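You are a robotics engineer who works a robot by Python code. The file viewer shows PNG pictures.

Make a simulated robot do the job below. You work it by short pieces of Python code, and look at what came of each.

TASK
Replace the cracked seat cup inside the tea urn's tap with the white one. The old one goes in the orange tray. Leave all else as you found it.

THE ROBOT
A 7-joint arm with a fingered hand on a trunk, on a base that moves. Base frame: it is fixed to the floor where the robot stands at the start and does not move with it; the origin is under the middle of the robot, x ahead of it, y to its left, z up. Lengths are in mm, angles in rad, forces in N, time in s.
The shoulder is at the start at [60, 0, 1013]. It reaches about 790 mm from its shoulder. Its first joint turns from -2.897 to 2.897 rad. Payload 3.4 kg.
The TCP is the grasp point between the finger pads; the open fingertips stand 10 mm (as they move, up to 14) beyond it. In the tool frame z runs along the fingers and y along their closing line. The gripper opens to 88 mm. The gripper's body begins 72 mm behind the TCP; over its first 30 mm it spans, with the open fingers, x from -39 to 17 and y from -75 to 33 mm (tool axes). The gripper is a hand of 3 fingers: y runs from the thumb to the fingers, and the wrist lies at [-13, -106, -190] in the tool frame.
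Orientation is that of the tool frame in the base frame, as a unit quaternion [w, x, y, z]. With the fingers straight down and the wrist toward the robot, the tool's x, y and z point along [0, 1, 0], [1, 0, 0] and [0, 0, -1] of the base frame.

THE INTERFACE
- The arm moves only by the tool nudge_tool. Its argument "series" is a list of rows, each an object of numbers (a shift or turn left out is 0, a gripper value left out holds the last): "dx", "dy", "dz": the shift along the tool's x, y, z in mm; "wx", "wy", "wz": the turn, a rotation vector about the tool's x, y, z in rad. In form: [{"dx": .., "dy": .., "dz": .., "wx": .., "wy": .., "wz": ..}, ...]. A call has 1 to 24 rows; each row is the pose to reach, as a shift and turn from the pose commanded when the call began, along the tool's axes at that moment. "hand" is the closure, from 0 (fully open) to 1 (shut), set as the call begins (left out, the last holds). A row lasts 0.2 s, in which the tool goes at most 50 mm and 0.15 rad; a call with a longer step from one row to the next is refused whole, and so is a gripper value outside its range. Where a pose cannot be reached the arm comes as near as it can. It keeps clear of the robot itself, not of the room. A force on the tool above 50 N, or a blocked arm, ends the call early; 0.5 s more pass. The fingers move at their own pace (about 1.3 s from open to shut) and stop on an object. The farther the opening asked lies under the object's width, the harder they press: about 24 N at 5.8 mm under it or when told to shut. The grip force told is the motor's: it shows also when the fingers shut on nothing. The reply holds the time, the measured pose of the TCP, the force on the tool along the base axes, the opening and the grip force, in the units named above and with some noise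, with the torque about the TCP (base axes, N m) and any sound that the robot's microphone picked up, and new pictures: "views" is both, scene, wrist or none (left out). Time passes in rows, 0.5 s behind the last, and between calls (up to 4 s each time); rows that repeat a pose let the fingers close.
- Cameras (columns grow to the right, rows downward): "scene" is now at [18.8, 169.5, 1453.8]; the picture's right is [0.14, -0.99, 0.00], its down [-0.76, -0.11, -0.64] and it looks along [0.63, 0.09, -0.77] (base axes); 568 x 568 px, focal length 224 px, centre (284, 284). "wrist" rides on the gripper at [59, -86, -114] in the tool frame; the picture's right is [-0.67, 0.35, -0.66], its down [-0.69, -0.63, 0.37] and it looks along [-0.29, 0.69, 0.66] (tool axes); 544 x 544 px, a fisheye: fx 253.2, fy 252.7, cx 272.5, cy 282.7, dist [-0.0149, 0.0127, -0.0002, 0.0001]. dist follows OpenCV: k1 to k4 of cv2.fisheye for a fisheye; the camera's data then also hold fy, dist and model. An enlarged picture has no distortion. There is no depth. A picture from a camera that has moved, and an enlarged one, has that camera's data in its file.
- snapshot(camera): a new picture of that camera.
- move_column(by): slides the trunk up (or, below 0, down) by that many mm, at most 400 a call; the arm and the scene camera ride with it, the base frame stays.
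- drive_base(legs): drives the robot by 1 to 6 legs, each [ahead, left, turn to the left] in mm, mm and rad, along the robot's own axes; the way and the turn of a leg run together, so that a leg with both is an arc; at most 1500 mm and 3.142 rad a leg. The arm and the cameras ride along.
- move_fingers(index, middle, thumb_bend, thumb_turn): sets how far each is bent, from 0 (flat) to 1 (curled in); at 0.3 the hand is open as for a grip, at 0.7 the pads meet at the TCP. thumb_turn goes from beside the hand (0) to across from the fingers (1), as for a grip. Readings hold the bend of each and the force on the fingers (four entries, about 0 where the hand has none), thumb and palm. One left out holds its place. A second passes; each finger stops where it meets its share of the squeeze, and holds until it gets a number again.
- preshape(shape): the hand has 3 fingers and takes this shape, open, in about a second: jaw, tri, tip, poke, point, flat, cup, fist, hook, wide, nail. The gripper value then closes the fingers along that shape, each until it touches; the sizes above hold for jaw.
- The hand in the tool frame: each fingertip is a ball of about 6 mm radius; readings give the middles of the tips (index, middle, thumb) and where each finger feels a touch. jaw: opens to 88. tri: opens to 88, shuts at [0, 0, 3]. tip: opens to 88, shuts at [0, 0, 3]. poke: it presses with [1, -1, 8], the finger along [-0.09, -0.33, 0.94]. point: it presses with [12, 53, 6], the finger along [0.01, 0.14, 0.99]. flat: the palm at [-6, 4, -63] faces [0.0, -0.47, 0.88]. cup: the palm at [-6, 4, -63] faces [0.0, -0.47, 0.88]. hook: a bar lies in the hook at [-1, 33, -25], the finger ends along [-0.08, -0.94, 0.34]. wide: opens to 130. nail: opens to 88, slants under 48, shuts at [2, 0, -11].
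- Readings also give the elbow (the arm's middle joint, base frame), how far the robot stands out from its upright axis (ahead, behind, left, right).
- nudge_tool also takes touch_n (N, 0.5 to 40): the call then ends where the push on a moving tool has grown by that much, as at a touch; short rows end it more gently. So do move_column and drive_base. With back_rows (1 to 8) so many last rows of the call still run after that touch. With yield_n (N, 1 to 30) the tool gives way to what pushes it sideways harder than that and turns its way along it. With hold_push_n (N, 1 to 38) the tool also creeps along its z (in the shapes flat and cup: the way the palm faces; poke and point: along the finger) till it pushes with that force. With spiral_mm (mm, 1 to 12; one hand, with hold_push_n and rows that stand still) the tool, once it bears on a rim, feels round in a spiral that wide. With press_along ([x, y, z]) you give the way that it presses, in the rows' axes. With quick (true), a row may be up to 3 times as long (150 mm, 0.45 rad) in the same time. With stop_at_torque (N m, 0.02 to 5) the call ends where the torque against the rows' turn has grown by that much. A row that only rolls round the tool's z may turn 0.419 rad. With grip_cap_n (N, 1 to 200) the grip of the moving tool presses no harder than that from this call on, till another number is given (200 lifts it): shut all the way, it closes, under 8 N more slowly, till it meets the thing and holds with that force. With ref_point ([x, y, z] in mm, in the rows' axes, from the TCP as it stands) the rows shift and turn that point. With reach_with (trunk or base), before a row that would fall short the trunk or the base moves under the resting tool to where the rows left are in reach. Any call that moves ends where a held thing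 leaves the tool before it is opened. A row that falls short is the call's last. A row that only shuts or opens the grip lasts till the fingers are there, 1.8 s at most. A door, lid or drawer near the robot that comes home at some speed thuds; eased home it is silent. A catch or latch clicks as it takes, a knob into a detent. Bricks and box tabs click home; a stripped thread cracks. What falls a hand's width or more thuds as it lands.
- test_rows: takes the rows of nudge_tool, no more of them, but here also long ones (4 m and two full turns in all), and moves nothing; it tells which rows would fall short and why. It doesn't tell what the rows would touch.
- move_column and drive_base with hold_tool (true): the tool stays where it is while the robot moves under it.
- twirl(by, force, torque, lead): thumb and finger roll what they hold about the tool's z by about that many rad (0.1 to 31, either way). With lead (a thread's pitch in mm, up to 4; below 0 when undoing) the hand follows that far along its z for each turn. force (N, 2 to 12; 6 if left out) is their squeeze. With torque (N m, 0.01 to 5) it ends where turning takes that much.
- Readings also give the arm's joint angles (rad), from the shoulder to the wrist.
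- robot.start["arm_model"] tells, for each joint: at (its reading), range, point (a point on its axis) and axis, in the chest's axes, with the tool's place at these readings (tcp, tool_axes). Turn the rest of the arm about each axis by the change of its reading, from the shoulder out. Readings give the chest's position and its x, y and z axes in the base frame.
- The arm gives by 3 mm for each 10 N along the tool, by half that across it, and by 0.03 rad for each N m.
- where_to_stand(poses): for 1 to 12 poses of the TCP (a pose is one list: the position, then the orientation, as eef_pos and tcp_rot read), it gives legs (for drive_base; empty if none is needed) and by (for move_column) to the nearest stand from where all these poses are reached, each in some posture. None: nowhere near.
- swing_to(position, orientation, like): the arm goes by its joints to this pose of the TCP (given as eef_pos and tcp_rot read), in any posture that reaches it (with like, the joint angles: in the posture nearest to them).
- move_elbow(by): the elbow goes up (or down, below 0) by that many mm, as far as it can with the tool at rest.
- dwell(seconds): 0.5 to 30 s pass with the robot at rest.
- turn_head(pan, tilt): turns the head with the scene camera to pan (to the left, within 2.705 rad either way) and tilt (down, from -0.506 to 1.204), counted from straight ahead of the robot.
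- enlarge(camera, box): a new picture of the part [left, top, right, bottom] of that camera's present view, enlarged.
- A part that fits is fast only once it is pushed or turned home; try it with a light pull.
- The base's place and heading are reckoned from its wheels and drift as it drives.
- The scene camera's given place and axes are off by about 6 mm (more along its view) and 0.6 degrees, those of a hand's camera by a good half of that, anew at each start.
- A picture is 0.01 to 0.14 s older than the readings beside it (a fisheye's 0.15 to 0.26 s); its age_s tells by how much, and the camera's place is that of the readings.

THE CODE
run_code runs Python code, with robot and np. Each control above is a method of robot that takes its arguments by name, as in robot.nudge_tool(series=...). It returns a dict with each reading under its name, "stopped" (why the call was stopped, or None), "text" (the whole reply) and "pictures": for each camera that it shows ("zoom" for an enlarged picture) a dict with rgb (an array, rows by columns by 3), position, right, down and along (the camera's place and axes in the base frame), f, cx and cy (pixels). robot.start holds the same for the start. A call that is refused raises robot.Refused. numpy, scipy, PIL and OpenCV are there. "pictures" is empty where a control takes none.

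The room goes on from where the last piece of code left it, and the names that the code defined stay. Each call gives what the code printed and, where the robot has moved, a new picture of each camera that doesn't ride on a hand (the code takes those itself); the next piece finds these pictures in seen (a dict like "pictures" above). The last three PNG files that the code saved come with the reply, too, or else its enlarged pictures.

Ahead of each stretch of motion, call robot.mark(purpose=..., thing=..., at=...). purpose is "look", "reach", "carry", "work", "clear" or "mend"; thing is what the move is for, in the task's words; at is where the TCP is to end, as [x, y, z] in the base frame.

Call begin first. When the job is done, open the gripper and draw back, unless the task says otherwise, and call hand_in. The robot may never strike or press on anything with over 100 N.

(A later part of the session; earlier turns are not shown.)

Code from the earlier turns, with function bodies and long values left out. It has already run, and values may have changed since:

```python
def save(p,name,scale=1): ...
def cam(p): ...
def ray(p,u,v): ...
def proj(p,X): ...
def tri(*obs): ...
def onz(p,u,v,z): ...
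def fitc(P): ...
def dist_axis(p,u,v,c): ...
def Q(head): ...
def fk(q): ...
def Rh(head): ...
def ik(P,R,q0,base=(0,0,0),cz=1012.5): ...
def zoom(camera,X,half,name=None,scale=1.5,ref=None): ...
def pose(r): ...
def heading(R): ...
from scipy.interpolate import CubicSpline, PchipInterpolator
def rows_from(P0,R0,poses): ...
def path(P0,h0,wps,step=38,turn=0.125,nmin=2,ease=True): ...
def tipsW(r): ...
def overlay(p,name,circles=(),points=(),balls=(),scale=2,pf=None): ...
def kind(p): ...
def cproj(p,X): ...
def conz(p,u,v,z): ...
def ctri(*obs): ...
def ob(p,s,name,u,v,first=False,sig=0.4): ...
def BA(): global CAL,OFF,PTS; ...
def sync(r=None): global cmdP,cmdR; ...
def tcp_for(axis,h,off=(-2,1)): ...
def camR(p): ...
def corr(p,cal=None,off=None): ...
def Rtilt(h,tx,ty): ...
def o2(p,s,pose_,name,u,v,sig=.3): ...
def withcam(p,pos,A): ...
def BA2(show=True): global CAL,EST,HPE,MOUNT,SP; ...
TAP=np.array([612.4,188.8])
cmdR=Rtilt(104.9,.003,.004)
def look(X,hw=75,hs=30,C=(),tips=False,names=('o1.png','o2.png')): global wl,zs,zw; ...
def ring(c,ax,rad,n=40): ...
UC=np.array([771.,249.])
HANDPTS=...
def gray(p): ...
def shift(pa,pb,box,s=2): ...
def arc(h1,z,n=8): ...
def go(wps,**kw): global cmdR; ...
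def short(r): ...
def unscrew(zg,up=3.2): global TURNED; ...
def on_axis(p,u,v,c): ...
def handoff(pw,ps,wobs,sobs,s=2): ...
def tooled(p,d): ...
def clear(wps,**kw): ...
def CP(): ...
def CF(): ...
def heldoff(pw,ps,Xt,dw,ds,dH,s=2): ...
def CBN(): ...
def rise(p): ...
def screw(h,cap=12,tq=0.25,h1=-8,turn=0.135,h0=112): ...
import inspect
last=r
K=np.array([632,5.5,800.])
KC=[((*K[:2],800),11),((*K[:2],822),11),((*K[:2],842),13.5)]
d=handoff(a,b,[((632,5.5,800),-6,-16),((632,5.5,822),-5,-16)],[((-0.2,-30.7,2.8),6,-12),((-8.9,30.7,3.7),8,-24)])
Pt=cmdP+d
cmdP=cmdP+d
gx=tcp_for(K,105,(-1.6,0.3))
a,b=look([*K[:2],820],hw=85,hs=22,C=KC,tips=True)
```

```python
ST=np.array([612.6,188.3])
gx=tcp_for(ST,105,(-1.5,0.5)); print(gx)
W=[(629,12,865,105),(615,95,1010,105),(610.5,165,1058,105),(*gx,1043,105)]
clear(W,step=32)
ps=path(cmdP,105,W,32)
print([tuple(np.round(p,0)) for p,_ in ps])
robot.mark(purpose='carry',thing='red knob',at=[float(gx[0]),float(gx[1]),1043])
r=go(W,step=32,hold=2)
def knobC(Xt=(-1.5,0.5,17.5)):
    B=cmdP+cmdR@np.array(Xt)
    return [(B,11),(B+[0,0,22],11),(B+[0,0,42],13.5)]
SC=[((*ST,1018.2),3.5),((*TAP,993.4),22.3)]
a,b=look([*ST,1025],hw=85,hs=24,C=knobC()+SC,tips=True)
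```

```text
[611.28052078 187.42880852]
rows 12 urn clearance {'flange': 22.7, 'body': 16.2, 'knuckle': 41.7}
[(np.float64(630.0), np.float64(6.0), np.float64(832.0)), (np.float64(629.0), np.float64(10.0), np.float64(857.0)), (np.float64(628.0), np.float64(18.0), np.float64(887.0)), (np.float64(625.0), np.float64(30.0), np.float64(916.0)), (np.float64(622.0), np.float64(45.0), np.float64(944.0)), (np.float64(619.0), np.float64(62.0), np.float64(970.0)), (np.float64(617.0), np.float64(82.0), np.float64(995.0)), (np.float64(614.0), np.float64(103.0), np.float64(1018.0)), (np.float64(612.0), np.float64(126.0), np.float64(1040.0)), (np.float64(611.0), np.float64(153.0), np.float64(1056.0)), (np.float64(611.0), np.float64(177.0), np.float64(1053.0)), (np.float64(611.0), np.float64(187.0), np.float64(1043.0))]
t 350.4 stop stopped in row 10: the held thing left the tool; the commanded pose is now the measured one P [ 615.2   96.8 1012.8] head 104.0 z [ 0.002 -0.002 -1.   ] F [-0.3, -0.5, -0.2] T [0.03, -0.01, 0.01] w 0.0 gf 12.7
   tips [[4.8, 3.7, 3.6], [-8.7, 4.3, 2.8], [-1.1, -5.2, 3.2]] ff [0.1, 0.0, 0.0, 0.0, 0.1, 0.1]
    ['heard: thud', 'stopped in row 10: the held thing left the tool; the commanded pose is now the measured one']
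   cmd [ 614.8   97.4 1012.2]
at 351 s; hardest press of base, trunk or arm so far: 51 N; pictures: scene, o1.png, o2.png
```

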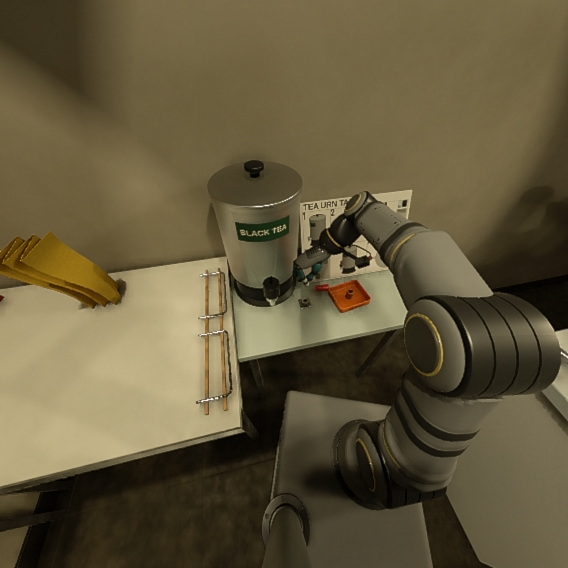

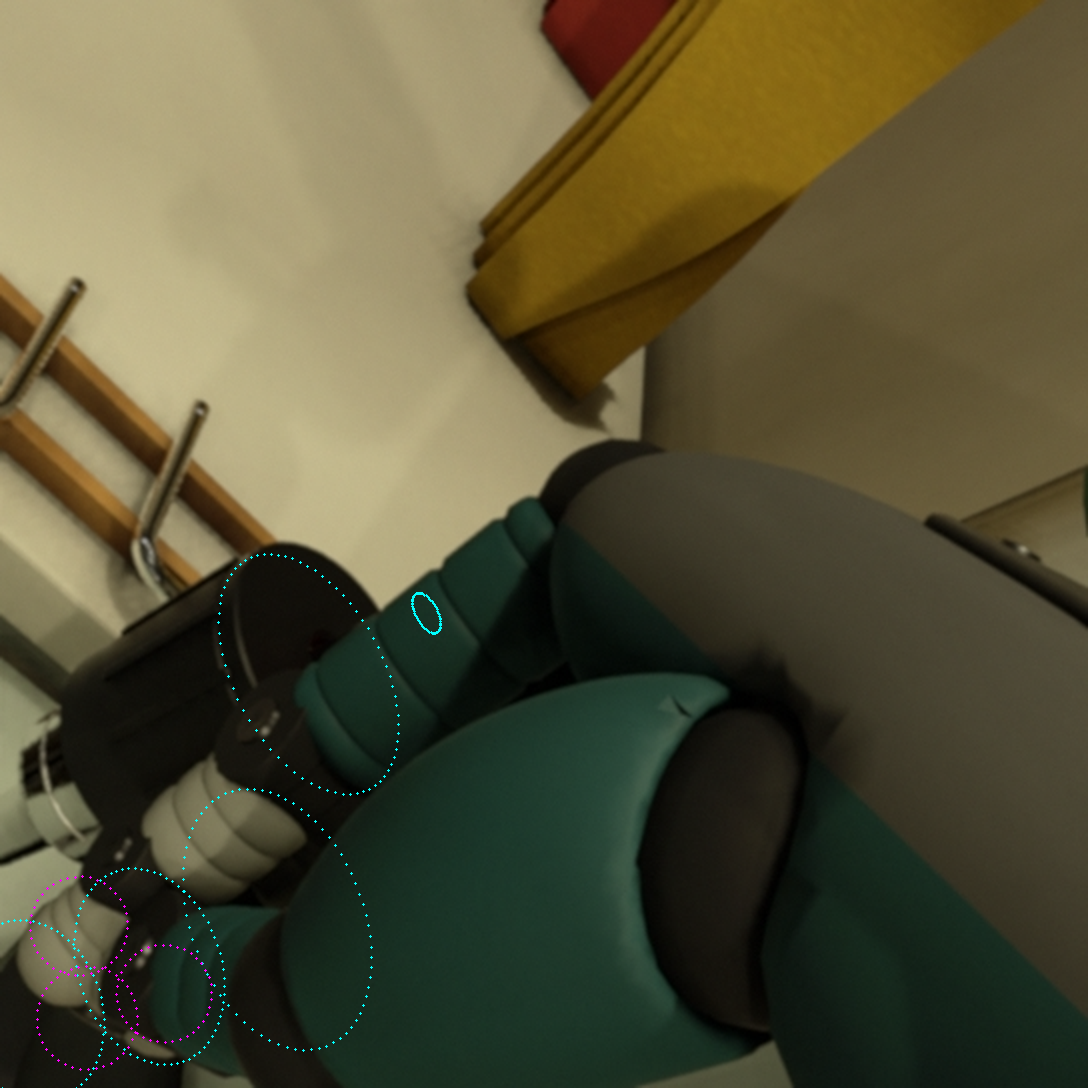

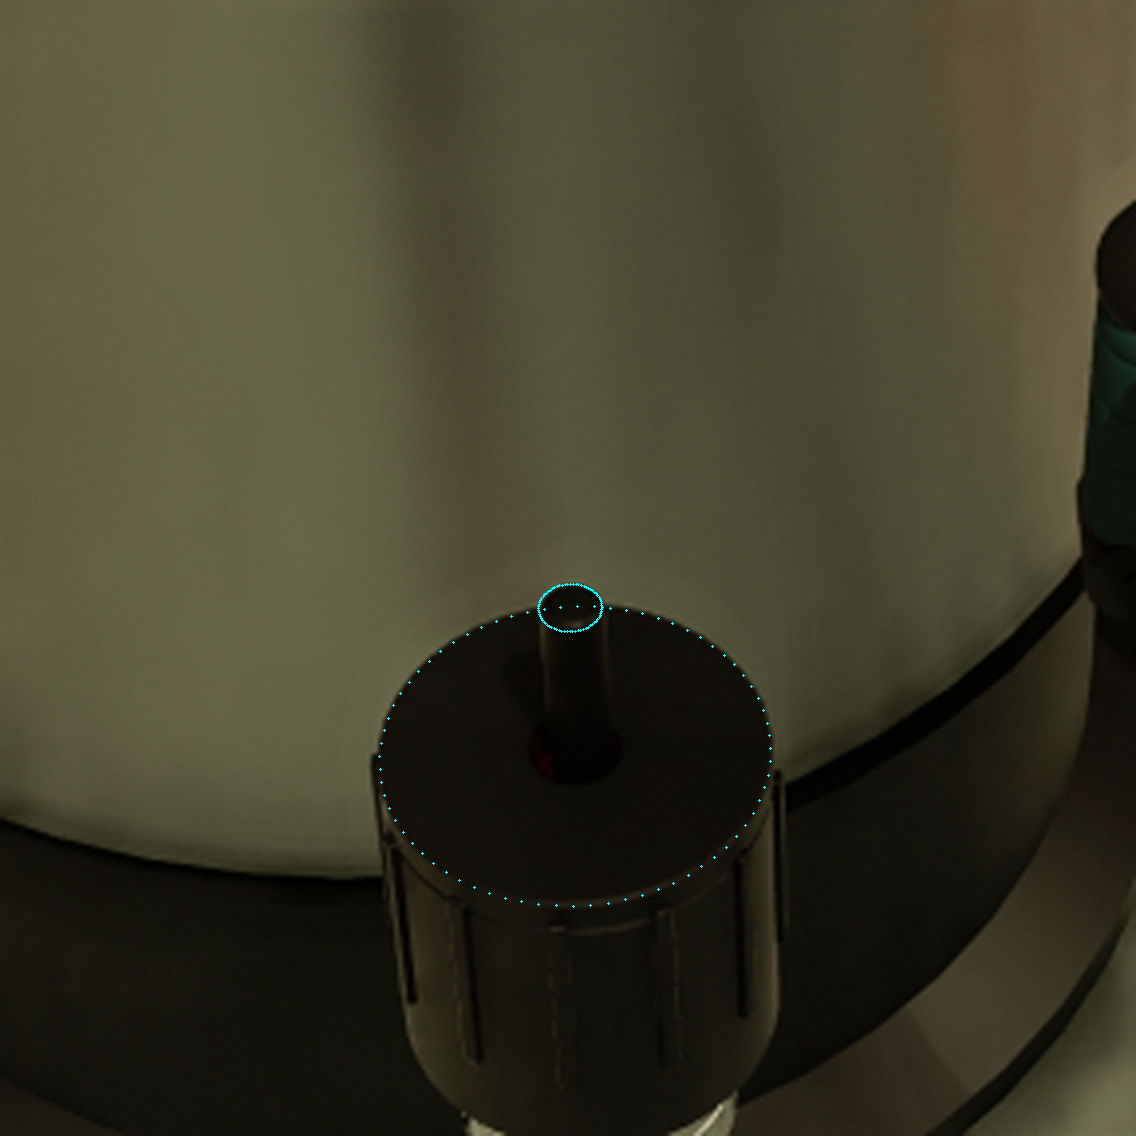

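```python
sc=robot.snapshot(camera='scene')['pictures']['scene']
zk=robot.enlarge(camera='scene',box=[290,255,380,345])['pictures']['zoom']; save(zk,'k.png',2)
zk2=robot.enlarge(camera='scene',box=[303,270,343,310])['pictures']['zoom']; save(zk2,'k2.png',2)
wl=robot.snapshot(camera='wrist')['pictures']['wrist']; save(wl,'w.png',2)
```

```text
at 351 s; hardest press of base, trunk or arm so far: 51 N; pictures: k.png, k2.png, w.png
```

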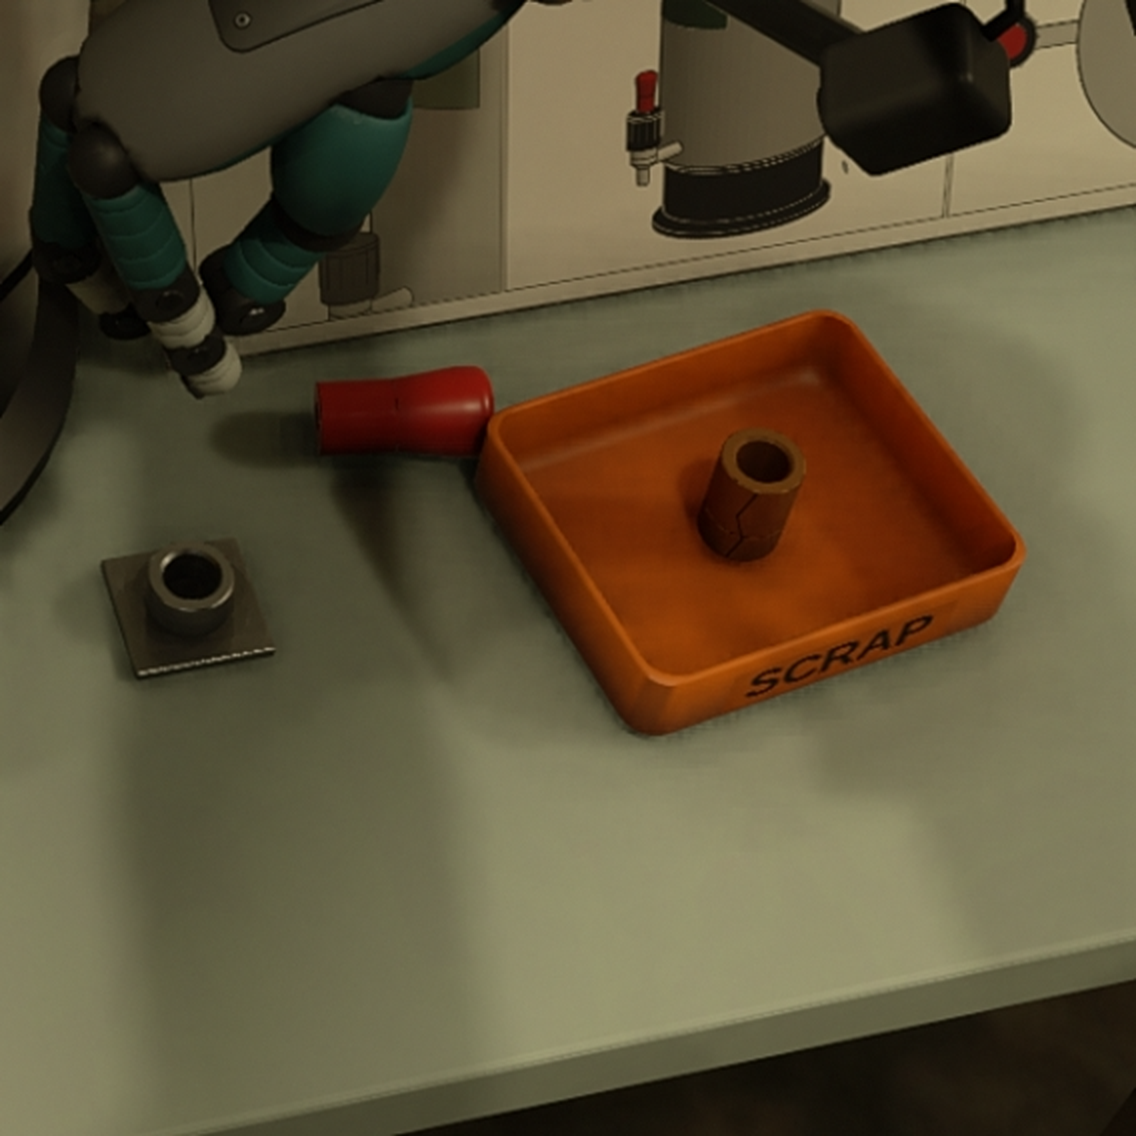

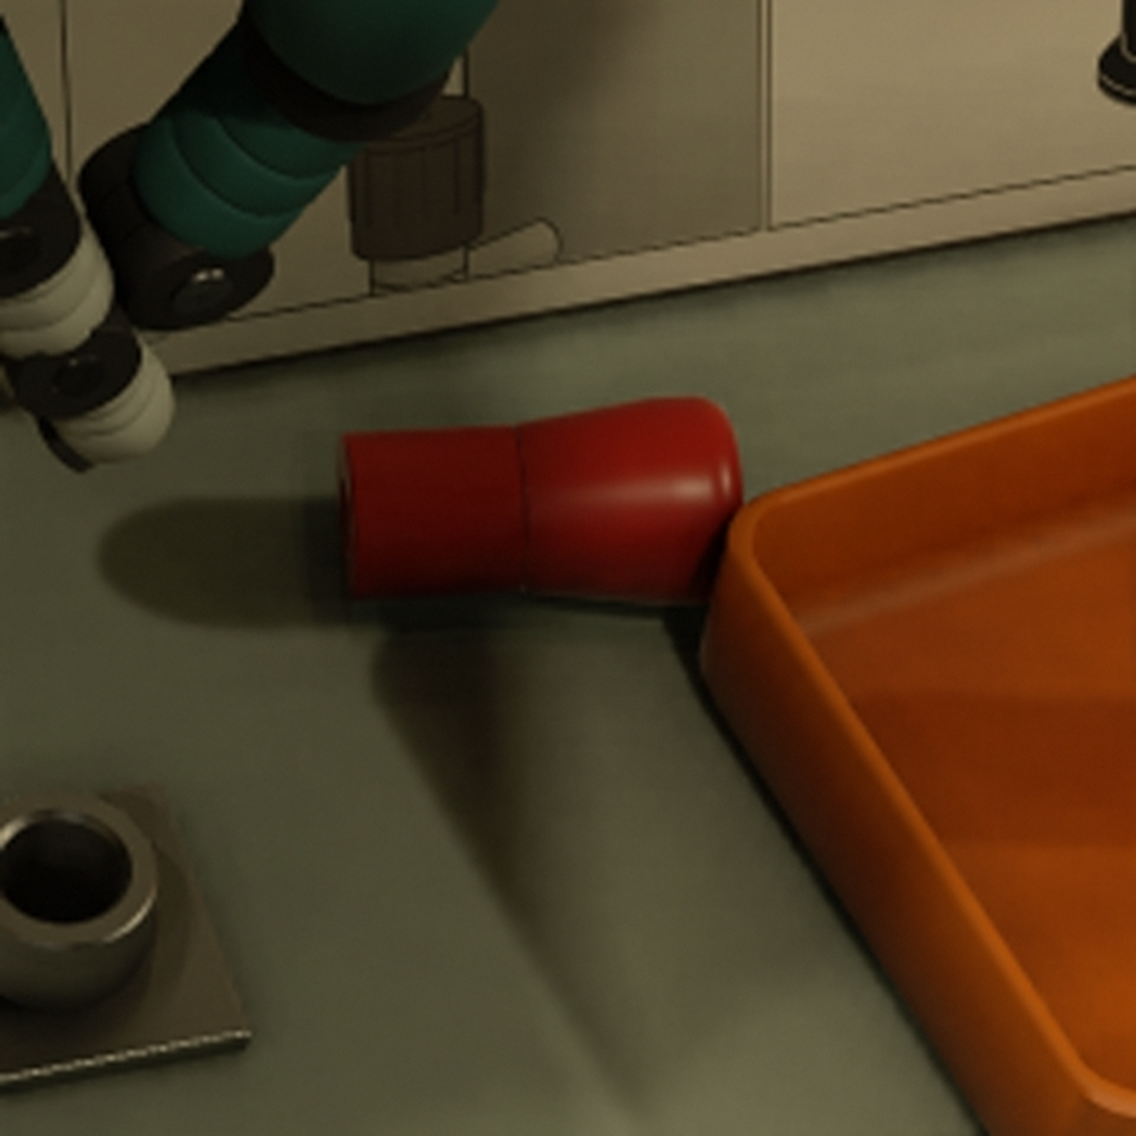

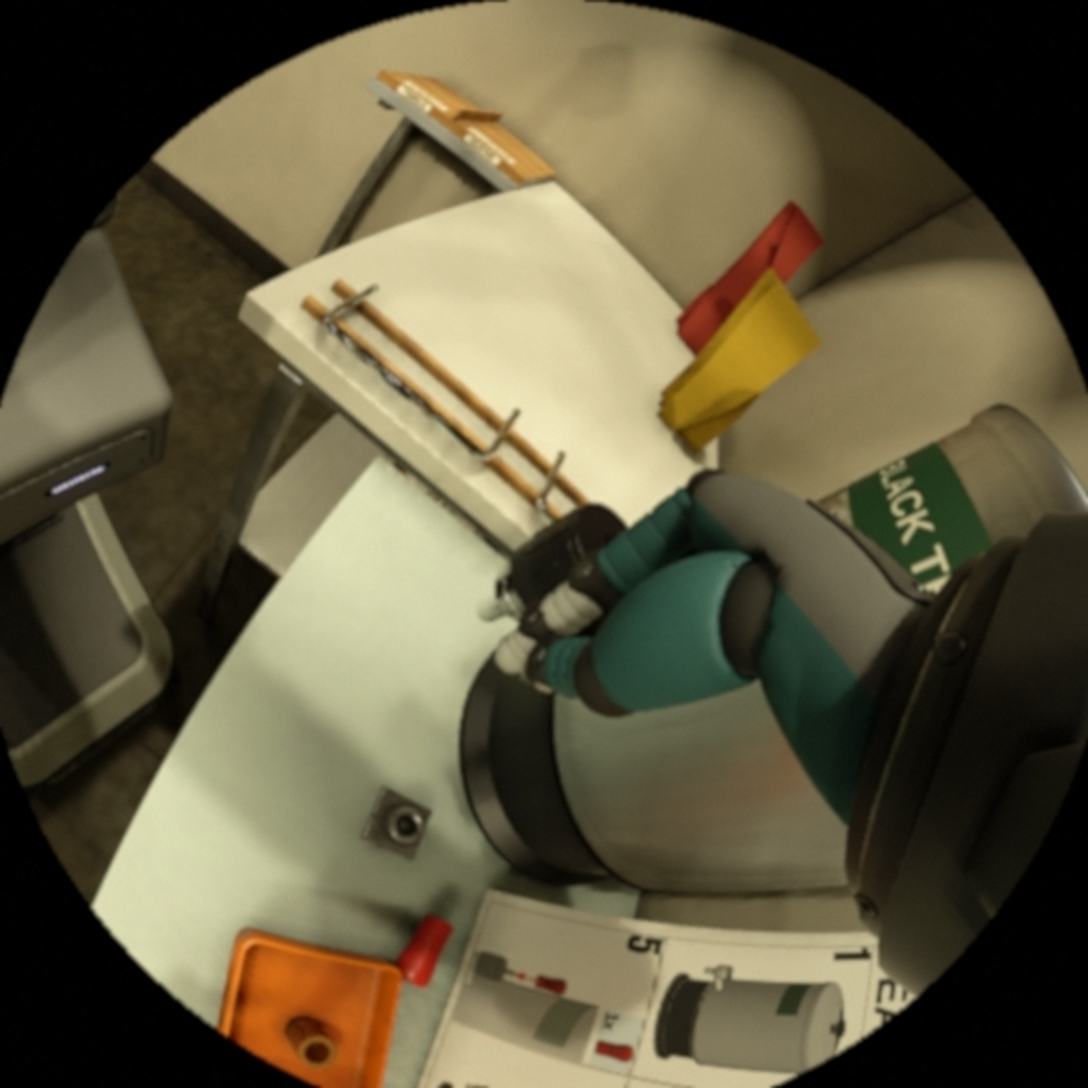

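```python
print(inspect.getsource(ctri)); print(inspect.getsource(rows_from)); print(HANDPTS)
o=conz(zk2,348/2,516/2,811); s_=conz(zk2,522/2,509/2,812.3); hd=conz(zk2,685/2,500/2,813.5)
print('open',o,'seam',s_,'head',hd, np.linalg.norm(s_-o), np.degrees(np.arctan2(*(o-hd)[1::-1])))
print('card bottom',conz(zk2,180/2,375/2,800),conz(zk2,1130/2,222/2,800),conz(zk,1130/2,208/2,800))
for nm,(u,v),z in [('BL foot',(478,488),800),('FL foot',(648,735),800),('FR foot',(993,625),800)]: print(nm,conz(zk,u/2,v/2,z))
for z in (822,825,828):
    print(z,[np.round(conz(zk,u/2,v/2,z),1) for u,v in [(492,415),(660,685),(1025,555),(830,310)]])
save(sc,'s.png',2)
zc=robot.enlarge(camera='scene',box=[290,175,420,305])['pictures']['zoom']; save(zc,'c.png',2)
zwk=robot.enlarge(camera='wrist',box=[150,390,300,540])['pictures']['zoom']; save(zwk,'wk.png',2)
```

```text
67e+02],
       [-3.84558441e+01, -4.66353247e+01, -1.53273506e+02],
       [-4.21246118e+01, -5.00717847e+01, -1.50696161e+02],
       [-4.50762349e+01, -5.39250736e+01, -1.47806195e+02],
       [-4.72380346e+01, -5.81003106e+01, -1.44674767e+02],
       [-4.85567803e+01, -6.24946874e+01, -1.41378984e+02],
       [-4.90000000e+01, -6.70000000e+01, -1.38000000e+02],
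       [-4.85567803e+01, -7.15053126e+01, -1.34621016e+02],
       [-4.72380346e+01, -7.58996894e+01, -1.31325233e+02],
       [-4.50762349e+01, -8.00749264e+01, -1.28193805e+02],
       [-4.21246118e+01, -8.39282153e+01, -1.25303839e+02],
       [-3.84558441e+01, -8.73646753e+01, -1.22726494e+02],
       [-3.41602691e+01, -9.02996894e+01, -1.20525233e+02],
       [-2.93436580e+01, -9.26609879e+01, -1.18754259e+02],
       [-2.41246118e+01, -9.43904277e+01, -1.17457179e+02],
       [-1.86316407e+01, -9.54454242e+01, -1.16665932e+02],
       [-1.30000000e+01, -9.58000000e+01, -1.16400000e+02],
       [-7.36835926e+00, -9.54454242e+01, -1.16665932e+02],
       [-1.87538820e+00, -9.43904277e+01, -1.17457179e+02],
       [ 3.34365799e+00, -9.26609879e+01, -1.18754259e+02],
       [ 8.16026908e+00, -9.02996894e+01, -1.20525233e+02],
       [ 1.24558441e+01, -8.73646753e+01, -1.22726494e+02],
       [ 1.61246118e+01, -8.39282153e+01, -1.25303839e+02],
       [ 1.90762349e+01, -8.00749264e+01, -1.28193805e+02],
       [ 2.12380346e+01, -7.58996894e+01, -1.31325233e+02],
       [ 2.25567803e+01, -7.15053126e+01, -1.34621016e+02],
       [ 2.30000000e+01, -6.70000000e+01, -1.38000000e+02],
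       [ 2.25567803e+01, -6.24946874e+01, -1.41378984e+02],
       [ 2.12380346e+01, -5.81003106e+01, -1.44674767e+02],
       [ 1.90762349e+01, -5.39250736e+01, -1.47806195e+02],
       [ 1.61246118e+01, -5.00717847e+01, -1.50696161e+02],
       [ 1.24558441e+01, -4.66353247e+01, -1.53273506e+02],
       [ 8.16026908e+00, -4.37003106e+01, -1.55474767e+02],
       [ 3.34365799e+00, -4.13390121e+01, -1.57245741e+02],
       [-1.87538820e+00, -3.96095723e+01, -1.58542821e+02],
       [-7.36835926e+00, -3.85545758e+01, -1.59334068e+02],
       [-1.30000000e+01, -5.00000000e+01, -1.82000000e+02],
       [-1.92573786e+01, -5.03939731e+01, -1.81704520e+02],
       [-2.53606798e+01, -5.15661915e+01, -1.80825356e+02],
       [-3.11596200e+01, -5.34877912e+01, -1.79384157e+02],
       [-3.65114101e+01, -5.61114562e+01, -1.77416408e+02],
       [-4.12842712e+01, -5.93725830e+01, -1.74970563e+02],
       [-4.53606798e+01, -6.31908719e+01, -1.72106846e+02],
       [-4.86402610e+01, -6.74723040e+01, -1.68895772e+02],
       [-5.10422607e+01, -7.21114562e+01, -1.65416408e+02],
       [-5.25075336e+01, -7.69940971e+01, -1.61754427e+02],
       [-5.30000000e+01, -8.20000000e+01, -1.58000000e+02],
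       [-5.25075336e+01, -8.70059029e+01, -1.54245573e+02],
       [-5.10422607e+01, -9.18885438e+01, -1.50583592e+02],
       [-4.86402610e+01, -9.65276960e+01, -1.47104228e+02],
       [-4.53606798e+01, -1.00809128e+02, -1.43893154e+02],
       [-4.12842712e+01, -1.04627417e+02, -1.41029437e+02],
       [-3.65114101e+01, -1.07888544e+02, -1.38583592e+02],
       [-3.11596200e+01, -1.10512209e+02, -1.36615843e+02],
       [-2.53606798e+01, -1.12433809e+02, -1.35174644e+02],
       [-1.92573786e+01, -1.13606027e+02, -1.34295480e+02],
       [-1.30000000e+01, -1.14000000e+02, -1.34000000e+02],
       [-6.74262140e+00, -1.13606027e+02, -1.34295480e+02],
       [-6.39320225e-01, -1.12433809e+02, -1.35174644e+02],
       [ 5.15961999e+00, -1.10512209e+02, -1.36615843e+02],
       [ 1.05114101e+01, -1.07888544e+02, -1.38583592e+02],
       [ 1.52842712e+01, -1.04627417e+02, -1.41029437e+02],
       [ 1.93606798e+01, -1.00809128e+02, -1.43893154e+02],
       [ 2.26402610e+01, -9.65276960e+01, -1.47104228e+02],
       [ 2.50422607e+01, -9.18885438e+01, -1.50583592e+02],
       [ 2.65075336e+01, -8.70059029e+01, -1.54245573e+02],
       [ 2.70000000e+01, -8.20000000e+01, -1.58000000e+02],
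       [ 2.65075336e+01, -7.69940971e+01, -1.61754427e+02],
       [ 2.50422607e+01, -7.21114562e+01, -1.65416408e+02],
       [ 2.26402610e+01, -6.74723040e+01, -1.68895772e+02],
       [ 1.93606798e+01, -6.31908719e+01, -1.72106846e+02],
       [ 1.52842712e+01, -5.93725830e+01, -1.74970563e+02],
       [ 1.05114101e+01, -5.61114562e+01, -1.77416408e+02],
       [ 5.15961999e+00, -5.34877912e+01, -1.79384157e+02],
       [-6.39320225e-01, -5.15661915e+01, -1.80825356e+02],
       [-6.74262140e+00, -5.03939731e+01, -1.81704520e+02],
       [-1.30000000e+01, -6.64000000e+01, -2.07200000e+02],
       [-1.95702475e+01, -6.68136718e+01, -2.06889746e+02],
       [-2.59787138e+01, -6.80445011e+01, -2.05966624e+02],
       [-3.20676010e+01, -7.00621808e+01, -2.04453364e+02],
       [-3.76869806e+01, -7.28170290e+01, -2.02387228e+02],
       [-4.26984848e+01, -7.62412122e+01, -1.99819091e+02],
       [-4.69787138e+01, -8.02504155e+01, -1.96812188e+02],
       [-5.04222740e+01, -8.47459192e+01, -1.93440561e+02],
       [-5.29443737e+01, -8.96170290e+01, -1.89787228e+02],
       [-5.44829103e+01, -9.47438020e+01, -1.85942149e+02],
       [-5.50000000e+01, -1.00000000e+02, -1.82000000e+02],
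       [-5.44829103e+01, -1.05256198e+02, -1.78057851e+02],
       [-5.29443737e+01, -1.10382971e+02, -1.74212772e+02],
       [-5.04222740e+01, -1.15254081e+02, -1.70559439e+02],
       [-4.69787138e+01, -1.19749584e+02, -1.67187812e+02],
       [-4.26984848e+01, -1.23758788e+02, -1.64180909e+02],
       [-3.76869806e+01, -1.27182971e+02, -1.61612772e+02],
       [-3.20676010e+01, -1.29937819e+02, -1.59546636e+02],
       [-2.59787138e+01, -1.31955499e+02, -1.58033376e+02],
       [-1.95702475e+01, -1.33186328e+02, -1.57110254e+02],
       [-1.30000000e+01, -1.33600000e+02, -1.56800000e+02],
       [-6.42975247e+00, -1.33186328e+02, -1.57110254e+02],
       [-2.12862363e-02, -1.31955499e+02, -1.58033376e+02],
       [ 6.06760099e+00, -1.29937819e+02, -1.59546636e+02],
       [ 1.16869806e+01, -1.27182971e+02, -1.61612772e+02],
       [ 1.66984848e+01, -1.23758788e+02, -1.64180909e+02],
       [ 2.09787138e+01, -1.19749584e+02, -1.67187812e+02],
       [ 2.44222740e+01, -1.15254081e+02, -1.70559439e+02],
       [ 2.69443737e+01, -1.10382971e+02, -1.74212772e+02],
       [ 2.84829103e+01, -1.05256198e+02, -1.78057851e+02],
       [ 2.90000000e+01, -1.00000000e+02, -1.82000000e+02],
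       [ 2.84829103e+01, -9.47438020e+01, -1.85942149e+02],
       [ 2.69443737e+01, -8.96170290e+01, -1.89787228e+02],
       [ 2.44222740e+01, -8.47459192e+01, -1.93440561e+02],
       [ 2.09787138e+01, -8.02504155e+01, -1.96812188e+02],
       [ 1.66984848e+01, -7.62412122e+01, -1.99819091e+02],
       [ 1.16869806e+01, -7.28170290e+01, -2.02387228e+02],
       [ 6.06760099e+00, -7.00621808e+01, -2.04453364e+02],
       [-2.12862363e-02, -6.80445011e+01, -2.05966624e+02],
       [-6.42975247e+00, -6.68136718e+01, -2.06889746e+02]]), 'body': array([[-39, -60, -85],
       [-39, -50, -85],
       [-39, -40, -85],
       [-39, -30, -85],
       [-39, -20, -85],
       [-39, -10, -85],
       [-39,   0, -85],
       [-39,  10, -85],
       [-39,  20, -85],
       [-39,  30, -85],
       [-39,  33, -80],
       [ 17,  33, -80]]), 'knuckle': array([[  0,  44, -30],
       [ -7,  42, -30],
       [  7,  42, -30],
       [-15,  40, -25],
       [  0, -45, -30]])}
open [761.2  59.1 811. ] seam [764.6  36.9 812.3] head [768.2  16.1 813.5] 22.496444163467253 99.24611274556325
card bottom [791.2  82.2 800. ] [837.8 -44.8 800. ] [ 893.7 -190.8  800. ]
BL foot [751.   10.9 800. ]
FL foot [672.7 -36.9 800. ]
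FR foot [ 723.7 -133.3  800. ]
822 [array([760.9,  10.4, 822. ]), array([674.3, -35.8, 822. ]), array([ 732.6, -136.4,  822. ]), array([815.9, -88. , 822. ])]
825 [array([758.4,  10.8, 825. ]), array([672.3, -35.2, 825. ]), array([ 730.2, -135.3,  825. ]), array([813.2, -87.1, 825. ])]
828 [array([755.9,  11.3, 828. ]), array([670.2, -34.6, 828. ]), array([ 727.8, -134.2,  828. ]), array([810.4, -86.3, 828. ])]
at 351 s; hardest press of base, trunk or arm so far: 51 N; pictures: s.png, c.png, wk.png
```

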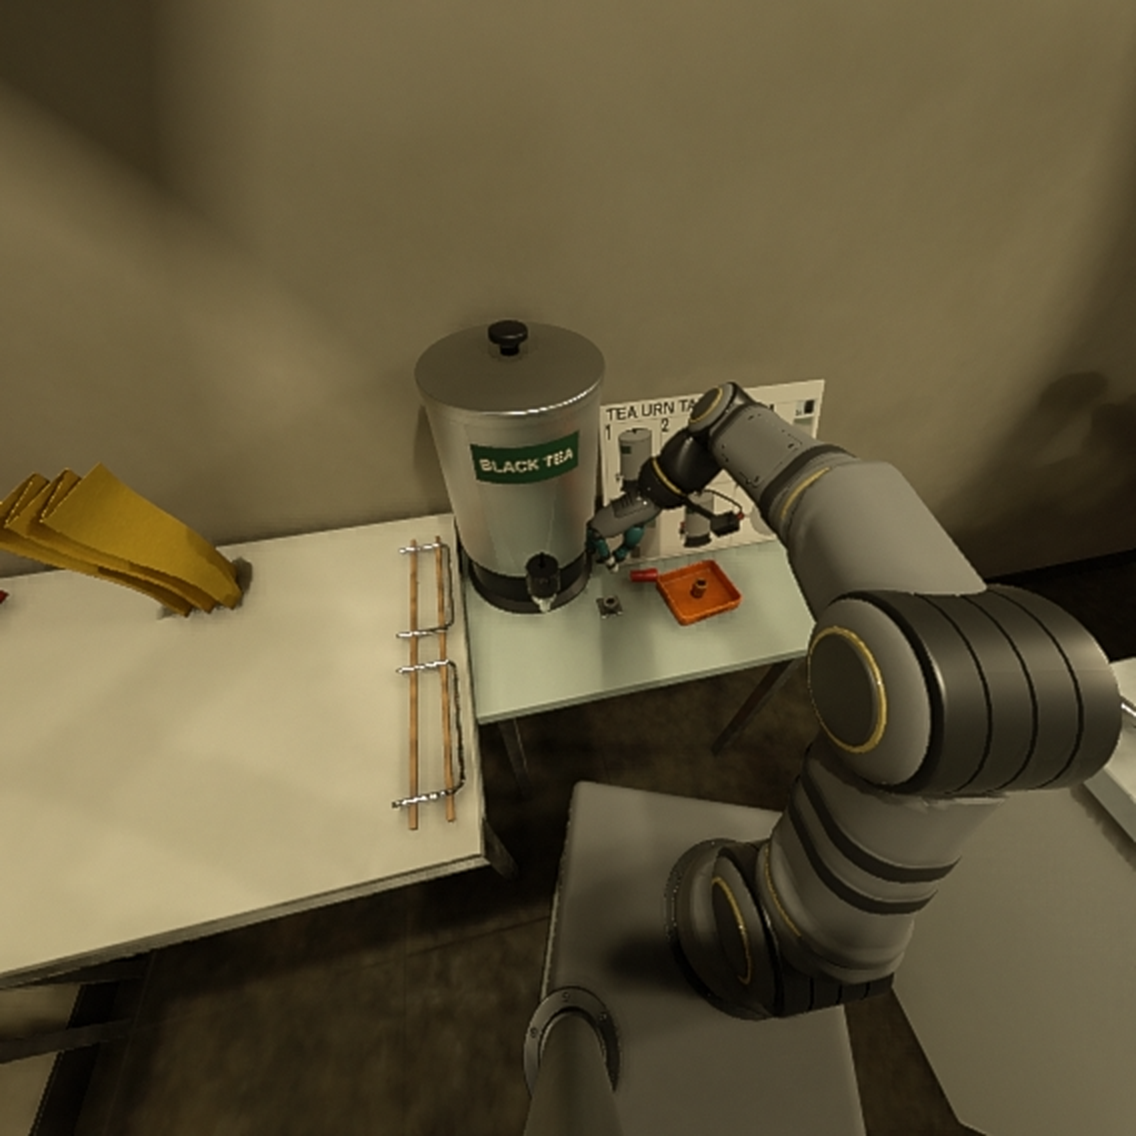

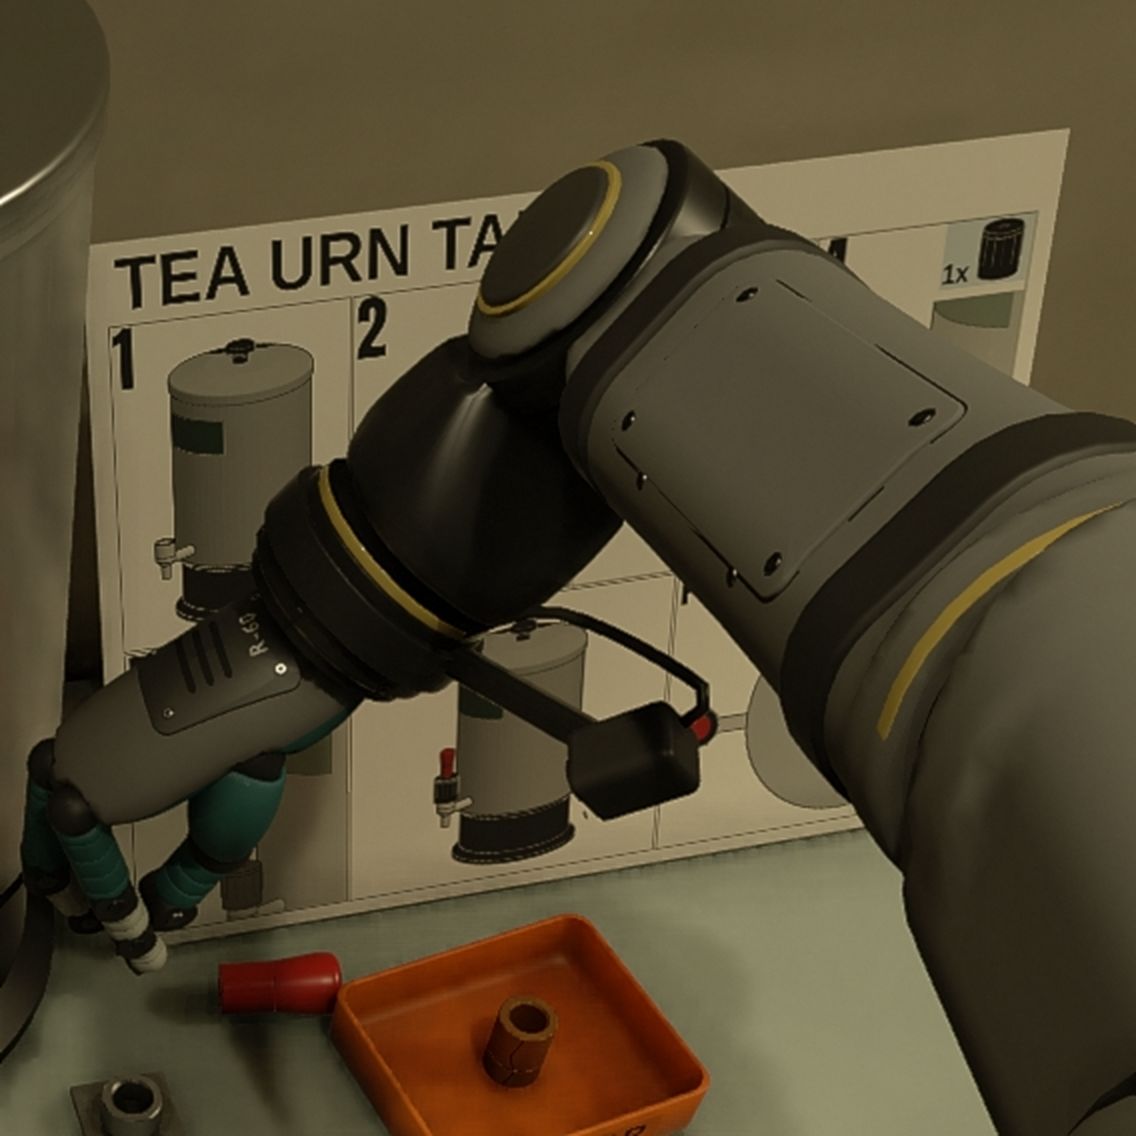

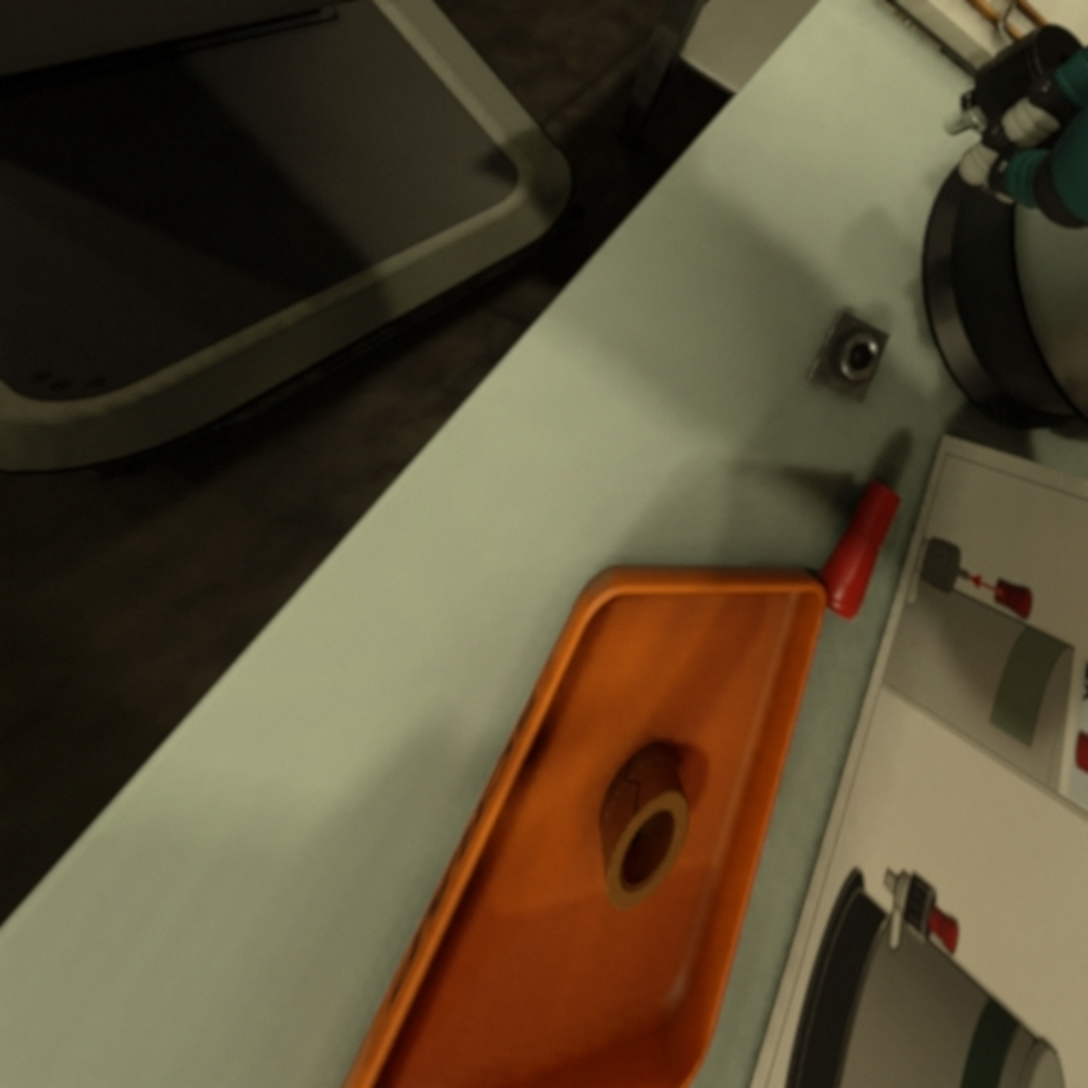

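```python
from scipy.spatial.transform import Rotation as Rot, Slerp, RotationSpline
b1_,b2_=conz(zk2,180/2,375/2,800),conz(zk,1130/2,208/2,800)
e=(b1_-b2_)/np.linalg.norm(b1_-b2_); nb=np.array([e[1],-e[0],0])
zwk['tool']=(cmdP.copy(),cmdR.copy())
BL=conz(zwk,946/2,436/2,800); print('BL',BL,'off line',(BL-b1_)@nb, 'knob by wrist',conz(zwk,884/2,490/2,811))
def ray_plane(p,u,v,P0,n):
    q=corr(p); A=np.array(q['position']); B=conz(p,u,v,800); d=B-A; return A+d*((P0-A)@n)/(d@n)
TL=ray_plane(zc,88/2,244/2,BL,e); print('TL',TL,'lean',np.degrees(np.arctan2((TL-b1_)@nb,TL[2]-800)))
for lean in (10,15,20,25):
    n=nb*np.cos(np.radians(lean))-np.array([0,0,1.])*np.sin(np.radians(lean))
    tl=ray_plane(zc,88/2,244/2,b1_,n); tr=ray_plane(zc,1069/2,129/2,b1_,n); r2=ray_plane(zc,1029/2,385/2,b1_,n); l2=ray_plane(zc,100/2,650/2,b1_,n)
    print(lean,np.round(tl),np.round(tr),'along',round(tl@e,1),round(l2@e,1),round(tr@e,1),round(r2@e,1),round(BL@e,1))
```

```text
BL [784.9 109.1 800. ] off line 3.5573435967525744 knob by wrist [760.4  61.5 811. ]
TL [ 871.94598302  141.78209985 1082.75307803] lean 18.850738683054516
10 [ 828.  139. 1108.] [ 955. -199. 1109.] along -161.2 -167.6 -521.7 -541.1 -173.8
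15 [ 853.  140. 1094.] [ 986. -211. 1094.] along -168.4 -171.3 -544.3 -556.9 -173.8
20 [ 877.  142. 1080.] [1015. -223. 1080.] along -175.3 -174.6 -565.7 -571.6 -173.8
25 [ 901.  144. 1066.] [1043. -235. 1066.] along -181.9 -177.7 -586.4 -585.4 -173.8
at 351 s; hardest press of base, trunk or arm so far: 51 N; pictures: none, as the robot has not moved
```

```python
CARDN=nb*np.cos(np.radians(20))-np.array([0,0,1.])*np.sin(np.radians(20)); CARDP=b1_
def Rlean(h,lean):  # heading h, fingers pointing forward (toward tool y) by lean
    return Rh(np.radians(h))@Rot.from_rotvec([-np.radians(lean),0,0]).as_matrix()
def Rlevel(al):
    z=np.array([np.cos(np.radians(al)),np.sin(np.radians(al)),0]); x=np.array([0,0,-1.]); return np.c_[x,np.cross(z,x),z]
def gpath(P0,R0,wps,step=38,turn=0.125,nmin=2,ease=True):
    Ps=np.array([P0]+[w[0] for w in wps],float); Rs=[R0]+[w[1] for w in wps]
    V=np.array([Rot.from_matrix(R0.T@R).as_rotvec() for R in Rs]); W=np.c_[Ps,V]
    def L(D):
        Q=Rot.from_rotvec(D[:,3:]); return np.maximum(np.linalg.norm(np.diff(D[:,:3],axis=0),axis=1)/step,(Q[:-1].inv()*Q[1:]).magnitude()/turn)
    s=np.r_[0,np.cumsum(np.maximum(L(W),1e-3))]; f=PchipInterpolator(s,W,axis=0)
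    ss=np.linspace(0,s[-1],400); c=np.r_[0,np.cumsum(L(f(ss)))]+np.linspace(0,1e-6,400)
    n=min(24,max(nmin,int(np.ceil(c[-1]+(1.6 if ease else 0))))); v=np.ones(n)
    if ease and n>=3: v[0]=v[-1]=0.45
    if ease and n>=6: v[1]=v[-2]=0.8
    t=np.cumsum(v)/v.sum()*c[-1]
    return [(x[:3],R0@Rot.from_rotvec(x[3:]).as_matrix()) for x in f(np.interp(t,c,ss))]
def gop(wps,step=38,turn=0.125,nmin=2,ease=True,hold=0,pre=0,test=False,**kw):
    global cmdP,cmdR,last
    ps=[(cmdP.copy(),cmdR)]*pre+(gpath(cmdP,cmdR,wps,step,turn,nmin,ease) if wps else []); ps+=[ps[-1]]*hold
    rows=rows_from(cmdP,cmdR,ps)
    if test:
        print(len(rows),robot.test_rows(series=rows)['text']); return ps
    r=robot.nudge_tool(series=rows,**kw); last=r
    if r['stopped']:
        Pm,Rm=pose(r); Lp=np.array([cmdP]+[p for p,_ in ps]); best=None
        for a_,b_ in zip(Lp[:-1],Lp[1:]):
            t=np.clip((Pm-a_)@(b_-a_)/max((b_-a_)@(b_-a_),1e-9),0,1); c=a_+t*(b_-a_)
            if best is None or np.linalg.norm(c-Pm)<np.linalg.norm(best-Pm): best=c
        cmdP,cmdR=best,Rm
    else: cmdP,cmdR=np.array(ps[-1][0]),ps[-1][1]
    short(r); print('   cmd',np.round(cmdP,1),'rot err deg',np.round(np.degrees(Rot.from_matrix(pose(r)[1]@cmdR.T).as_rotvec()),2),'q',r['joint angles']); return r
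BALLS=[((5,25,3),6),((-9,25,3),6),((0,-25,3),6),((6,30,-11),8),((-10,30,-11),8),((8,37,-36),10),((-12,37,-36),10),((9,24,-70),11),((-13,24,-70),11),((0,-35,-18),9),((0,-38,-50),16),((59,-86,-114),26),((-10,-30,-95),30),((-13,-67,-138),38),((-13,-90,-170),44),((-13,-106,-190),46)]
def gclear(ps):
    out={}
    for P,R in ps:
        for i,(c,rad) in enumerate(BALLS):
            X=P+R@np.array(c,float)
            dd=dict(urn=np.linalg.norm(X[:2]-UC)-118-rad if X[2]-rad<1215 else 999,card=-(X-CARDP)@CARDN-rad,table=X[2]-800-rad,
               tap=np.hypot(max(np.linalg.norm(X[:2]-TAP)-23,0),max(X[2]-993.4,0))-rad,stem=np.hypot(max(np.linalg.norm(X[:2]-TAP)-3.5,0),max(X[2]-1018.2,0))-rad,
               holder=np.linalg.norm(X-[695.4,91,808])-22-rad,traycorner=np.linalg.norm(X-[758,11,825])-rad)
            for k_,v in dd.items():
                if k_ not in out or v<out[k_][0]: out[k_]=(round(float(v),1),i)
    print(out)
KO=np.array([761.0,59.5,811.]); KA=np.array([768.2,16.1,813.5])-np.array([761.2,59.1,811.]); KA/=np.linalg.norm(KA)
RG=Rlean(9.2,12); 
# tool x along the knob's axis
xg=-KA; yg=RG[:,1]-xg*(xg@RG[:,1]); yg/=np.linalg.norm(yg); RG=np.c_[xg,yg,np.cross(xg,yg)]
PG=KO+18*KA-RG@np.array([0,0,2.3]); print(PG,np.round(RG,3))
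WA=[(np.array([680,70,965.]),Rlean(55,6)),(PG-45*RG[:,2],RG)]
ps=gop(WA,test=True); gclear(ps); gclear([(PG,RG)])
for al in (0,20,40,55):
    R1=Rlevel(al); P1=np.array([*ST,1018.2+6+18])-2.3*R1[:,2]
    Rm=Slerp([0,1],Rot.from_matrix([RG,R1]))
    seq=[(PG-45*RG[:,2],RG),(PG,RG),(PG-60*RG[:,2],RG),(np.array([690,60,960.]),Rm(0.35).as_matrix()),(np.array([620,120,1050.]),Rm(0.8).as_matrix()),(P1,R1),(P1-[0,0,30],R1)]
    rows=rows_from(cmdP,cmdR,WA[:1]+seq)
    print(al,robot.test_rows(series=rows)['text'])
```

```text
[763.39555579  41.81357356 814.27744293] [[-0.16   0.964  0.214]
 [ 0.985  0.169 -0.022]
 [-0.057  0.207 -0.977]]
15 every row is in reach
fingertips at the last pose, as now bent (base frame): [[751.0, 45.0, 855.0], [758.0, 31.0, 856.0], [755.0, 39.0, 857.0]]
{'urn': (38.6, 5), 'card': (36.5, 0), 'table': (44.1, 2), 'tap': (41.1, 1), 'stem': (50.1, 6), 'holder': (47.8, 2), 'traycorner': (40.4, 2)}
{'urn': (59.5, 11), 'card': (13.3, 0), 'table': (0.2, 2), 'tap': (57.5, 11), 'stem': (77.0, 11), 'holder': (33.8, 9), 'traycorner': (31.2, 2)}
0 would fall short: row 6, 7, 8 (row 6: joint 4 at its end (1 is at the shoulder); short by 82.0 mm and 0.576 rad; the last pose is in reach with the trunk moved by -100.0 mm; with reach_with the robot looks for a place from which the rows are in reach)
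fingertips at the last pose, as now bent (base frame): [[612.0, 184.0, 1005.0], [613.0, 189.0, 1019.0], [611.0, 187.0, 1011.0]]
20 would fall short: row 6, 7, 8 (row 6: the arm would meet the robot's body; short by 114.0 mm and 0.873 rad; the last pose is in reach with the trunk moved by -100.0 mm; with reach_with the robot looks for a place from which the rows are in reach)
fingertips at the last pose, as now bent (base frame): [[612.0, 184.0, 1005.0], [612.0, 189.0, 1019.0], [610.0, 187.0, 1011.0]]
40 would fall short: row 6, 7, 8 (row 6: joint 4 at its end (1 is at the shoulder); short by 113.0 mm and 0.942 rad; another posture of the arm reaches the last pose; with reach_with the robot looks for a place from which the rows are in reach)
fingertips at the last pose, as now bent (base frame): [[613.0, 185.0, 1005.0], [611.0, 188.0, 1019.0], [610.0, 186.0, 1011.0]]
55 every row is in reach
fingertips at the last pose, as now bent (base frame): [[613.0, 185.0, 1005.0], [611.0, 188.0, 1019.0], [610.0, 186.0, 1011.0]]
at 351 s; hardest press of base, trunk or arm so far: 51 N; pictures: scene
```

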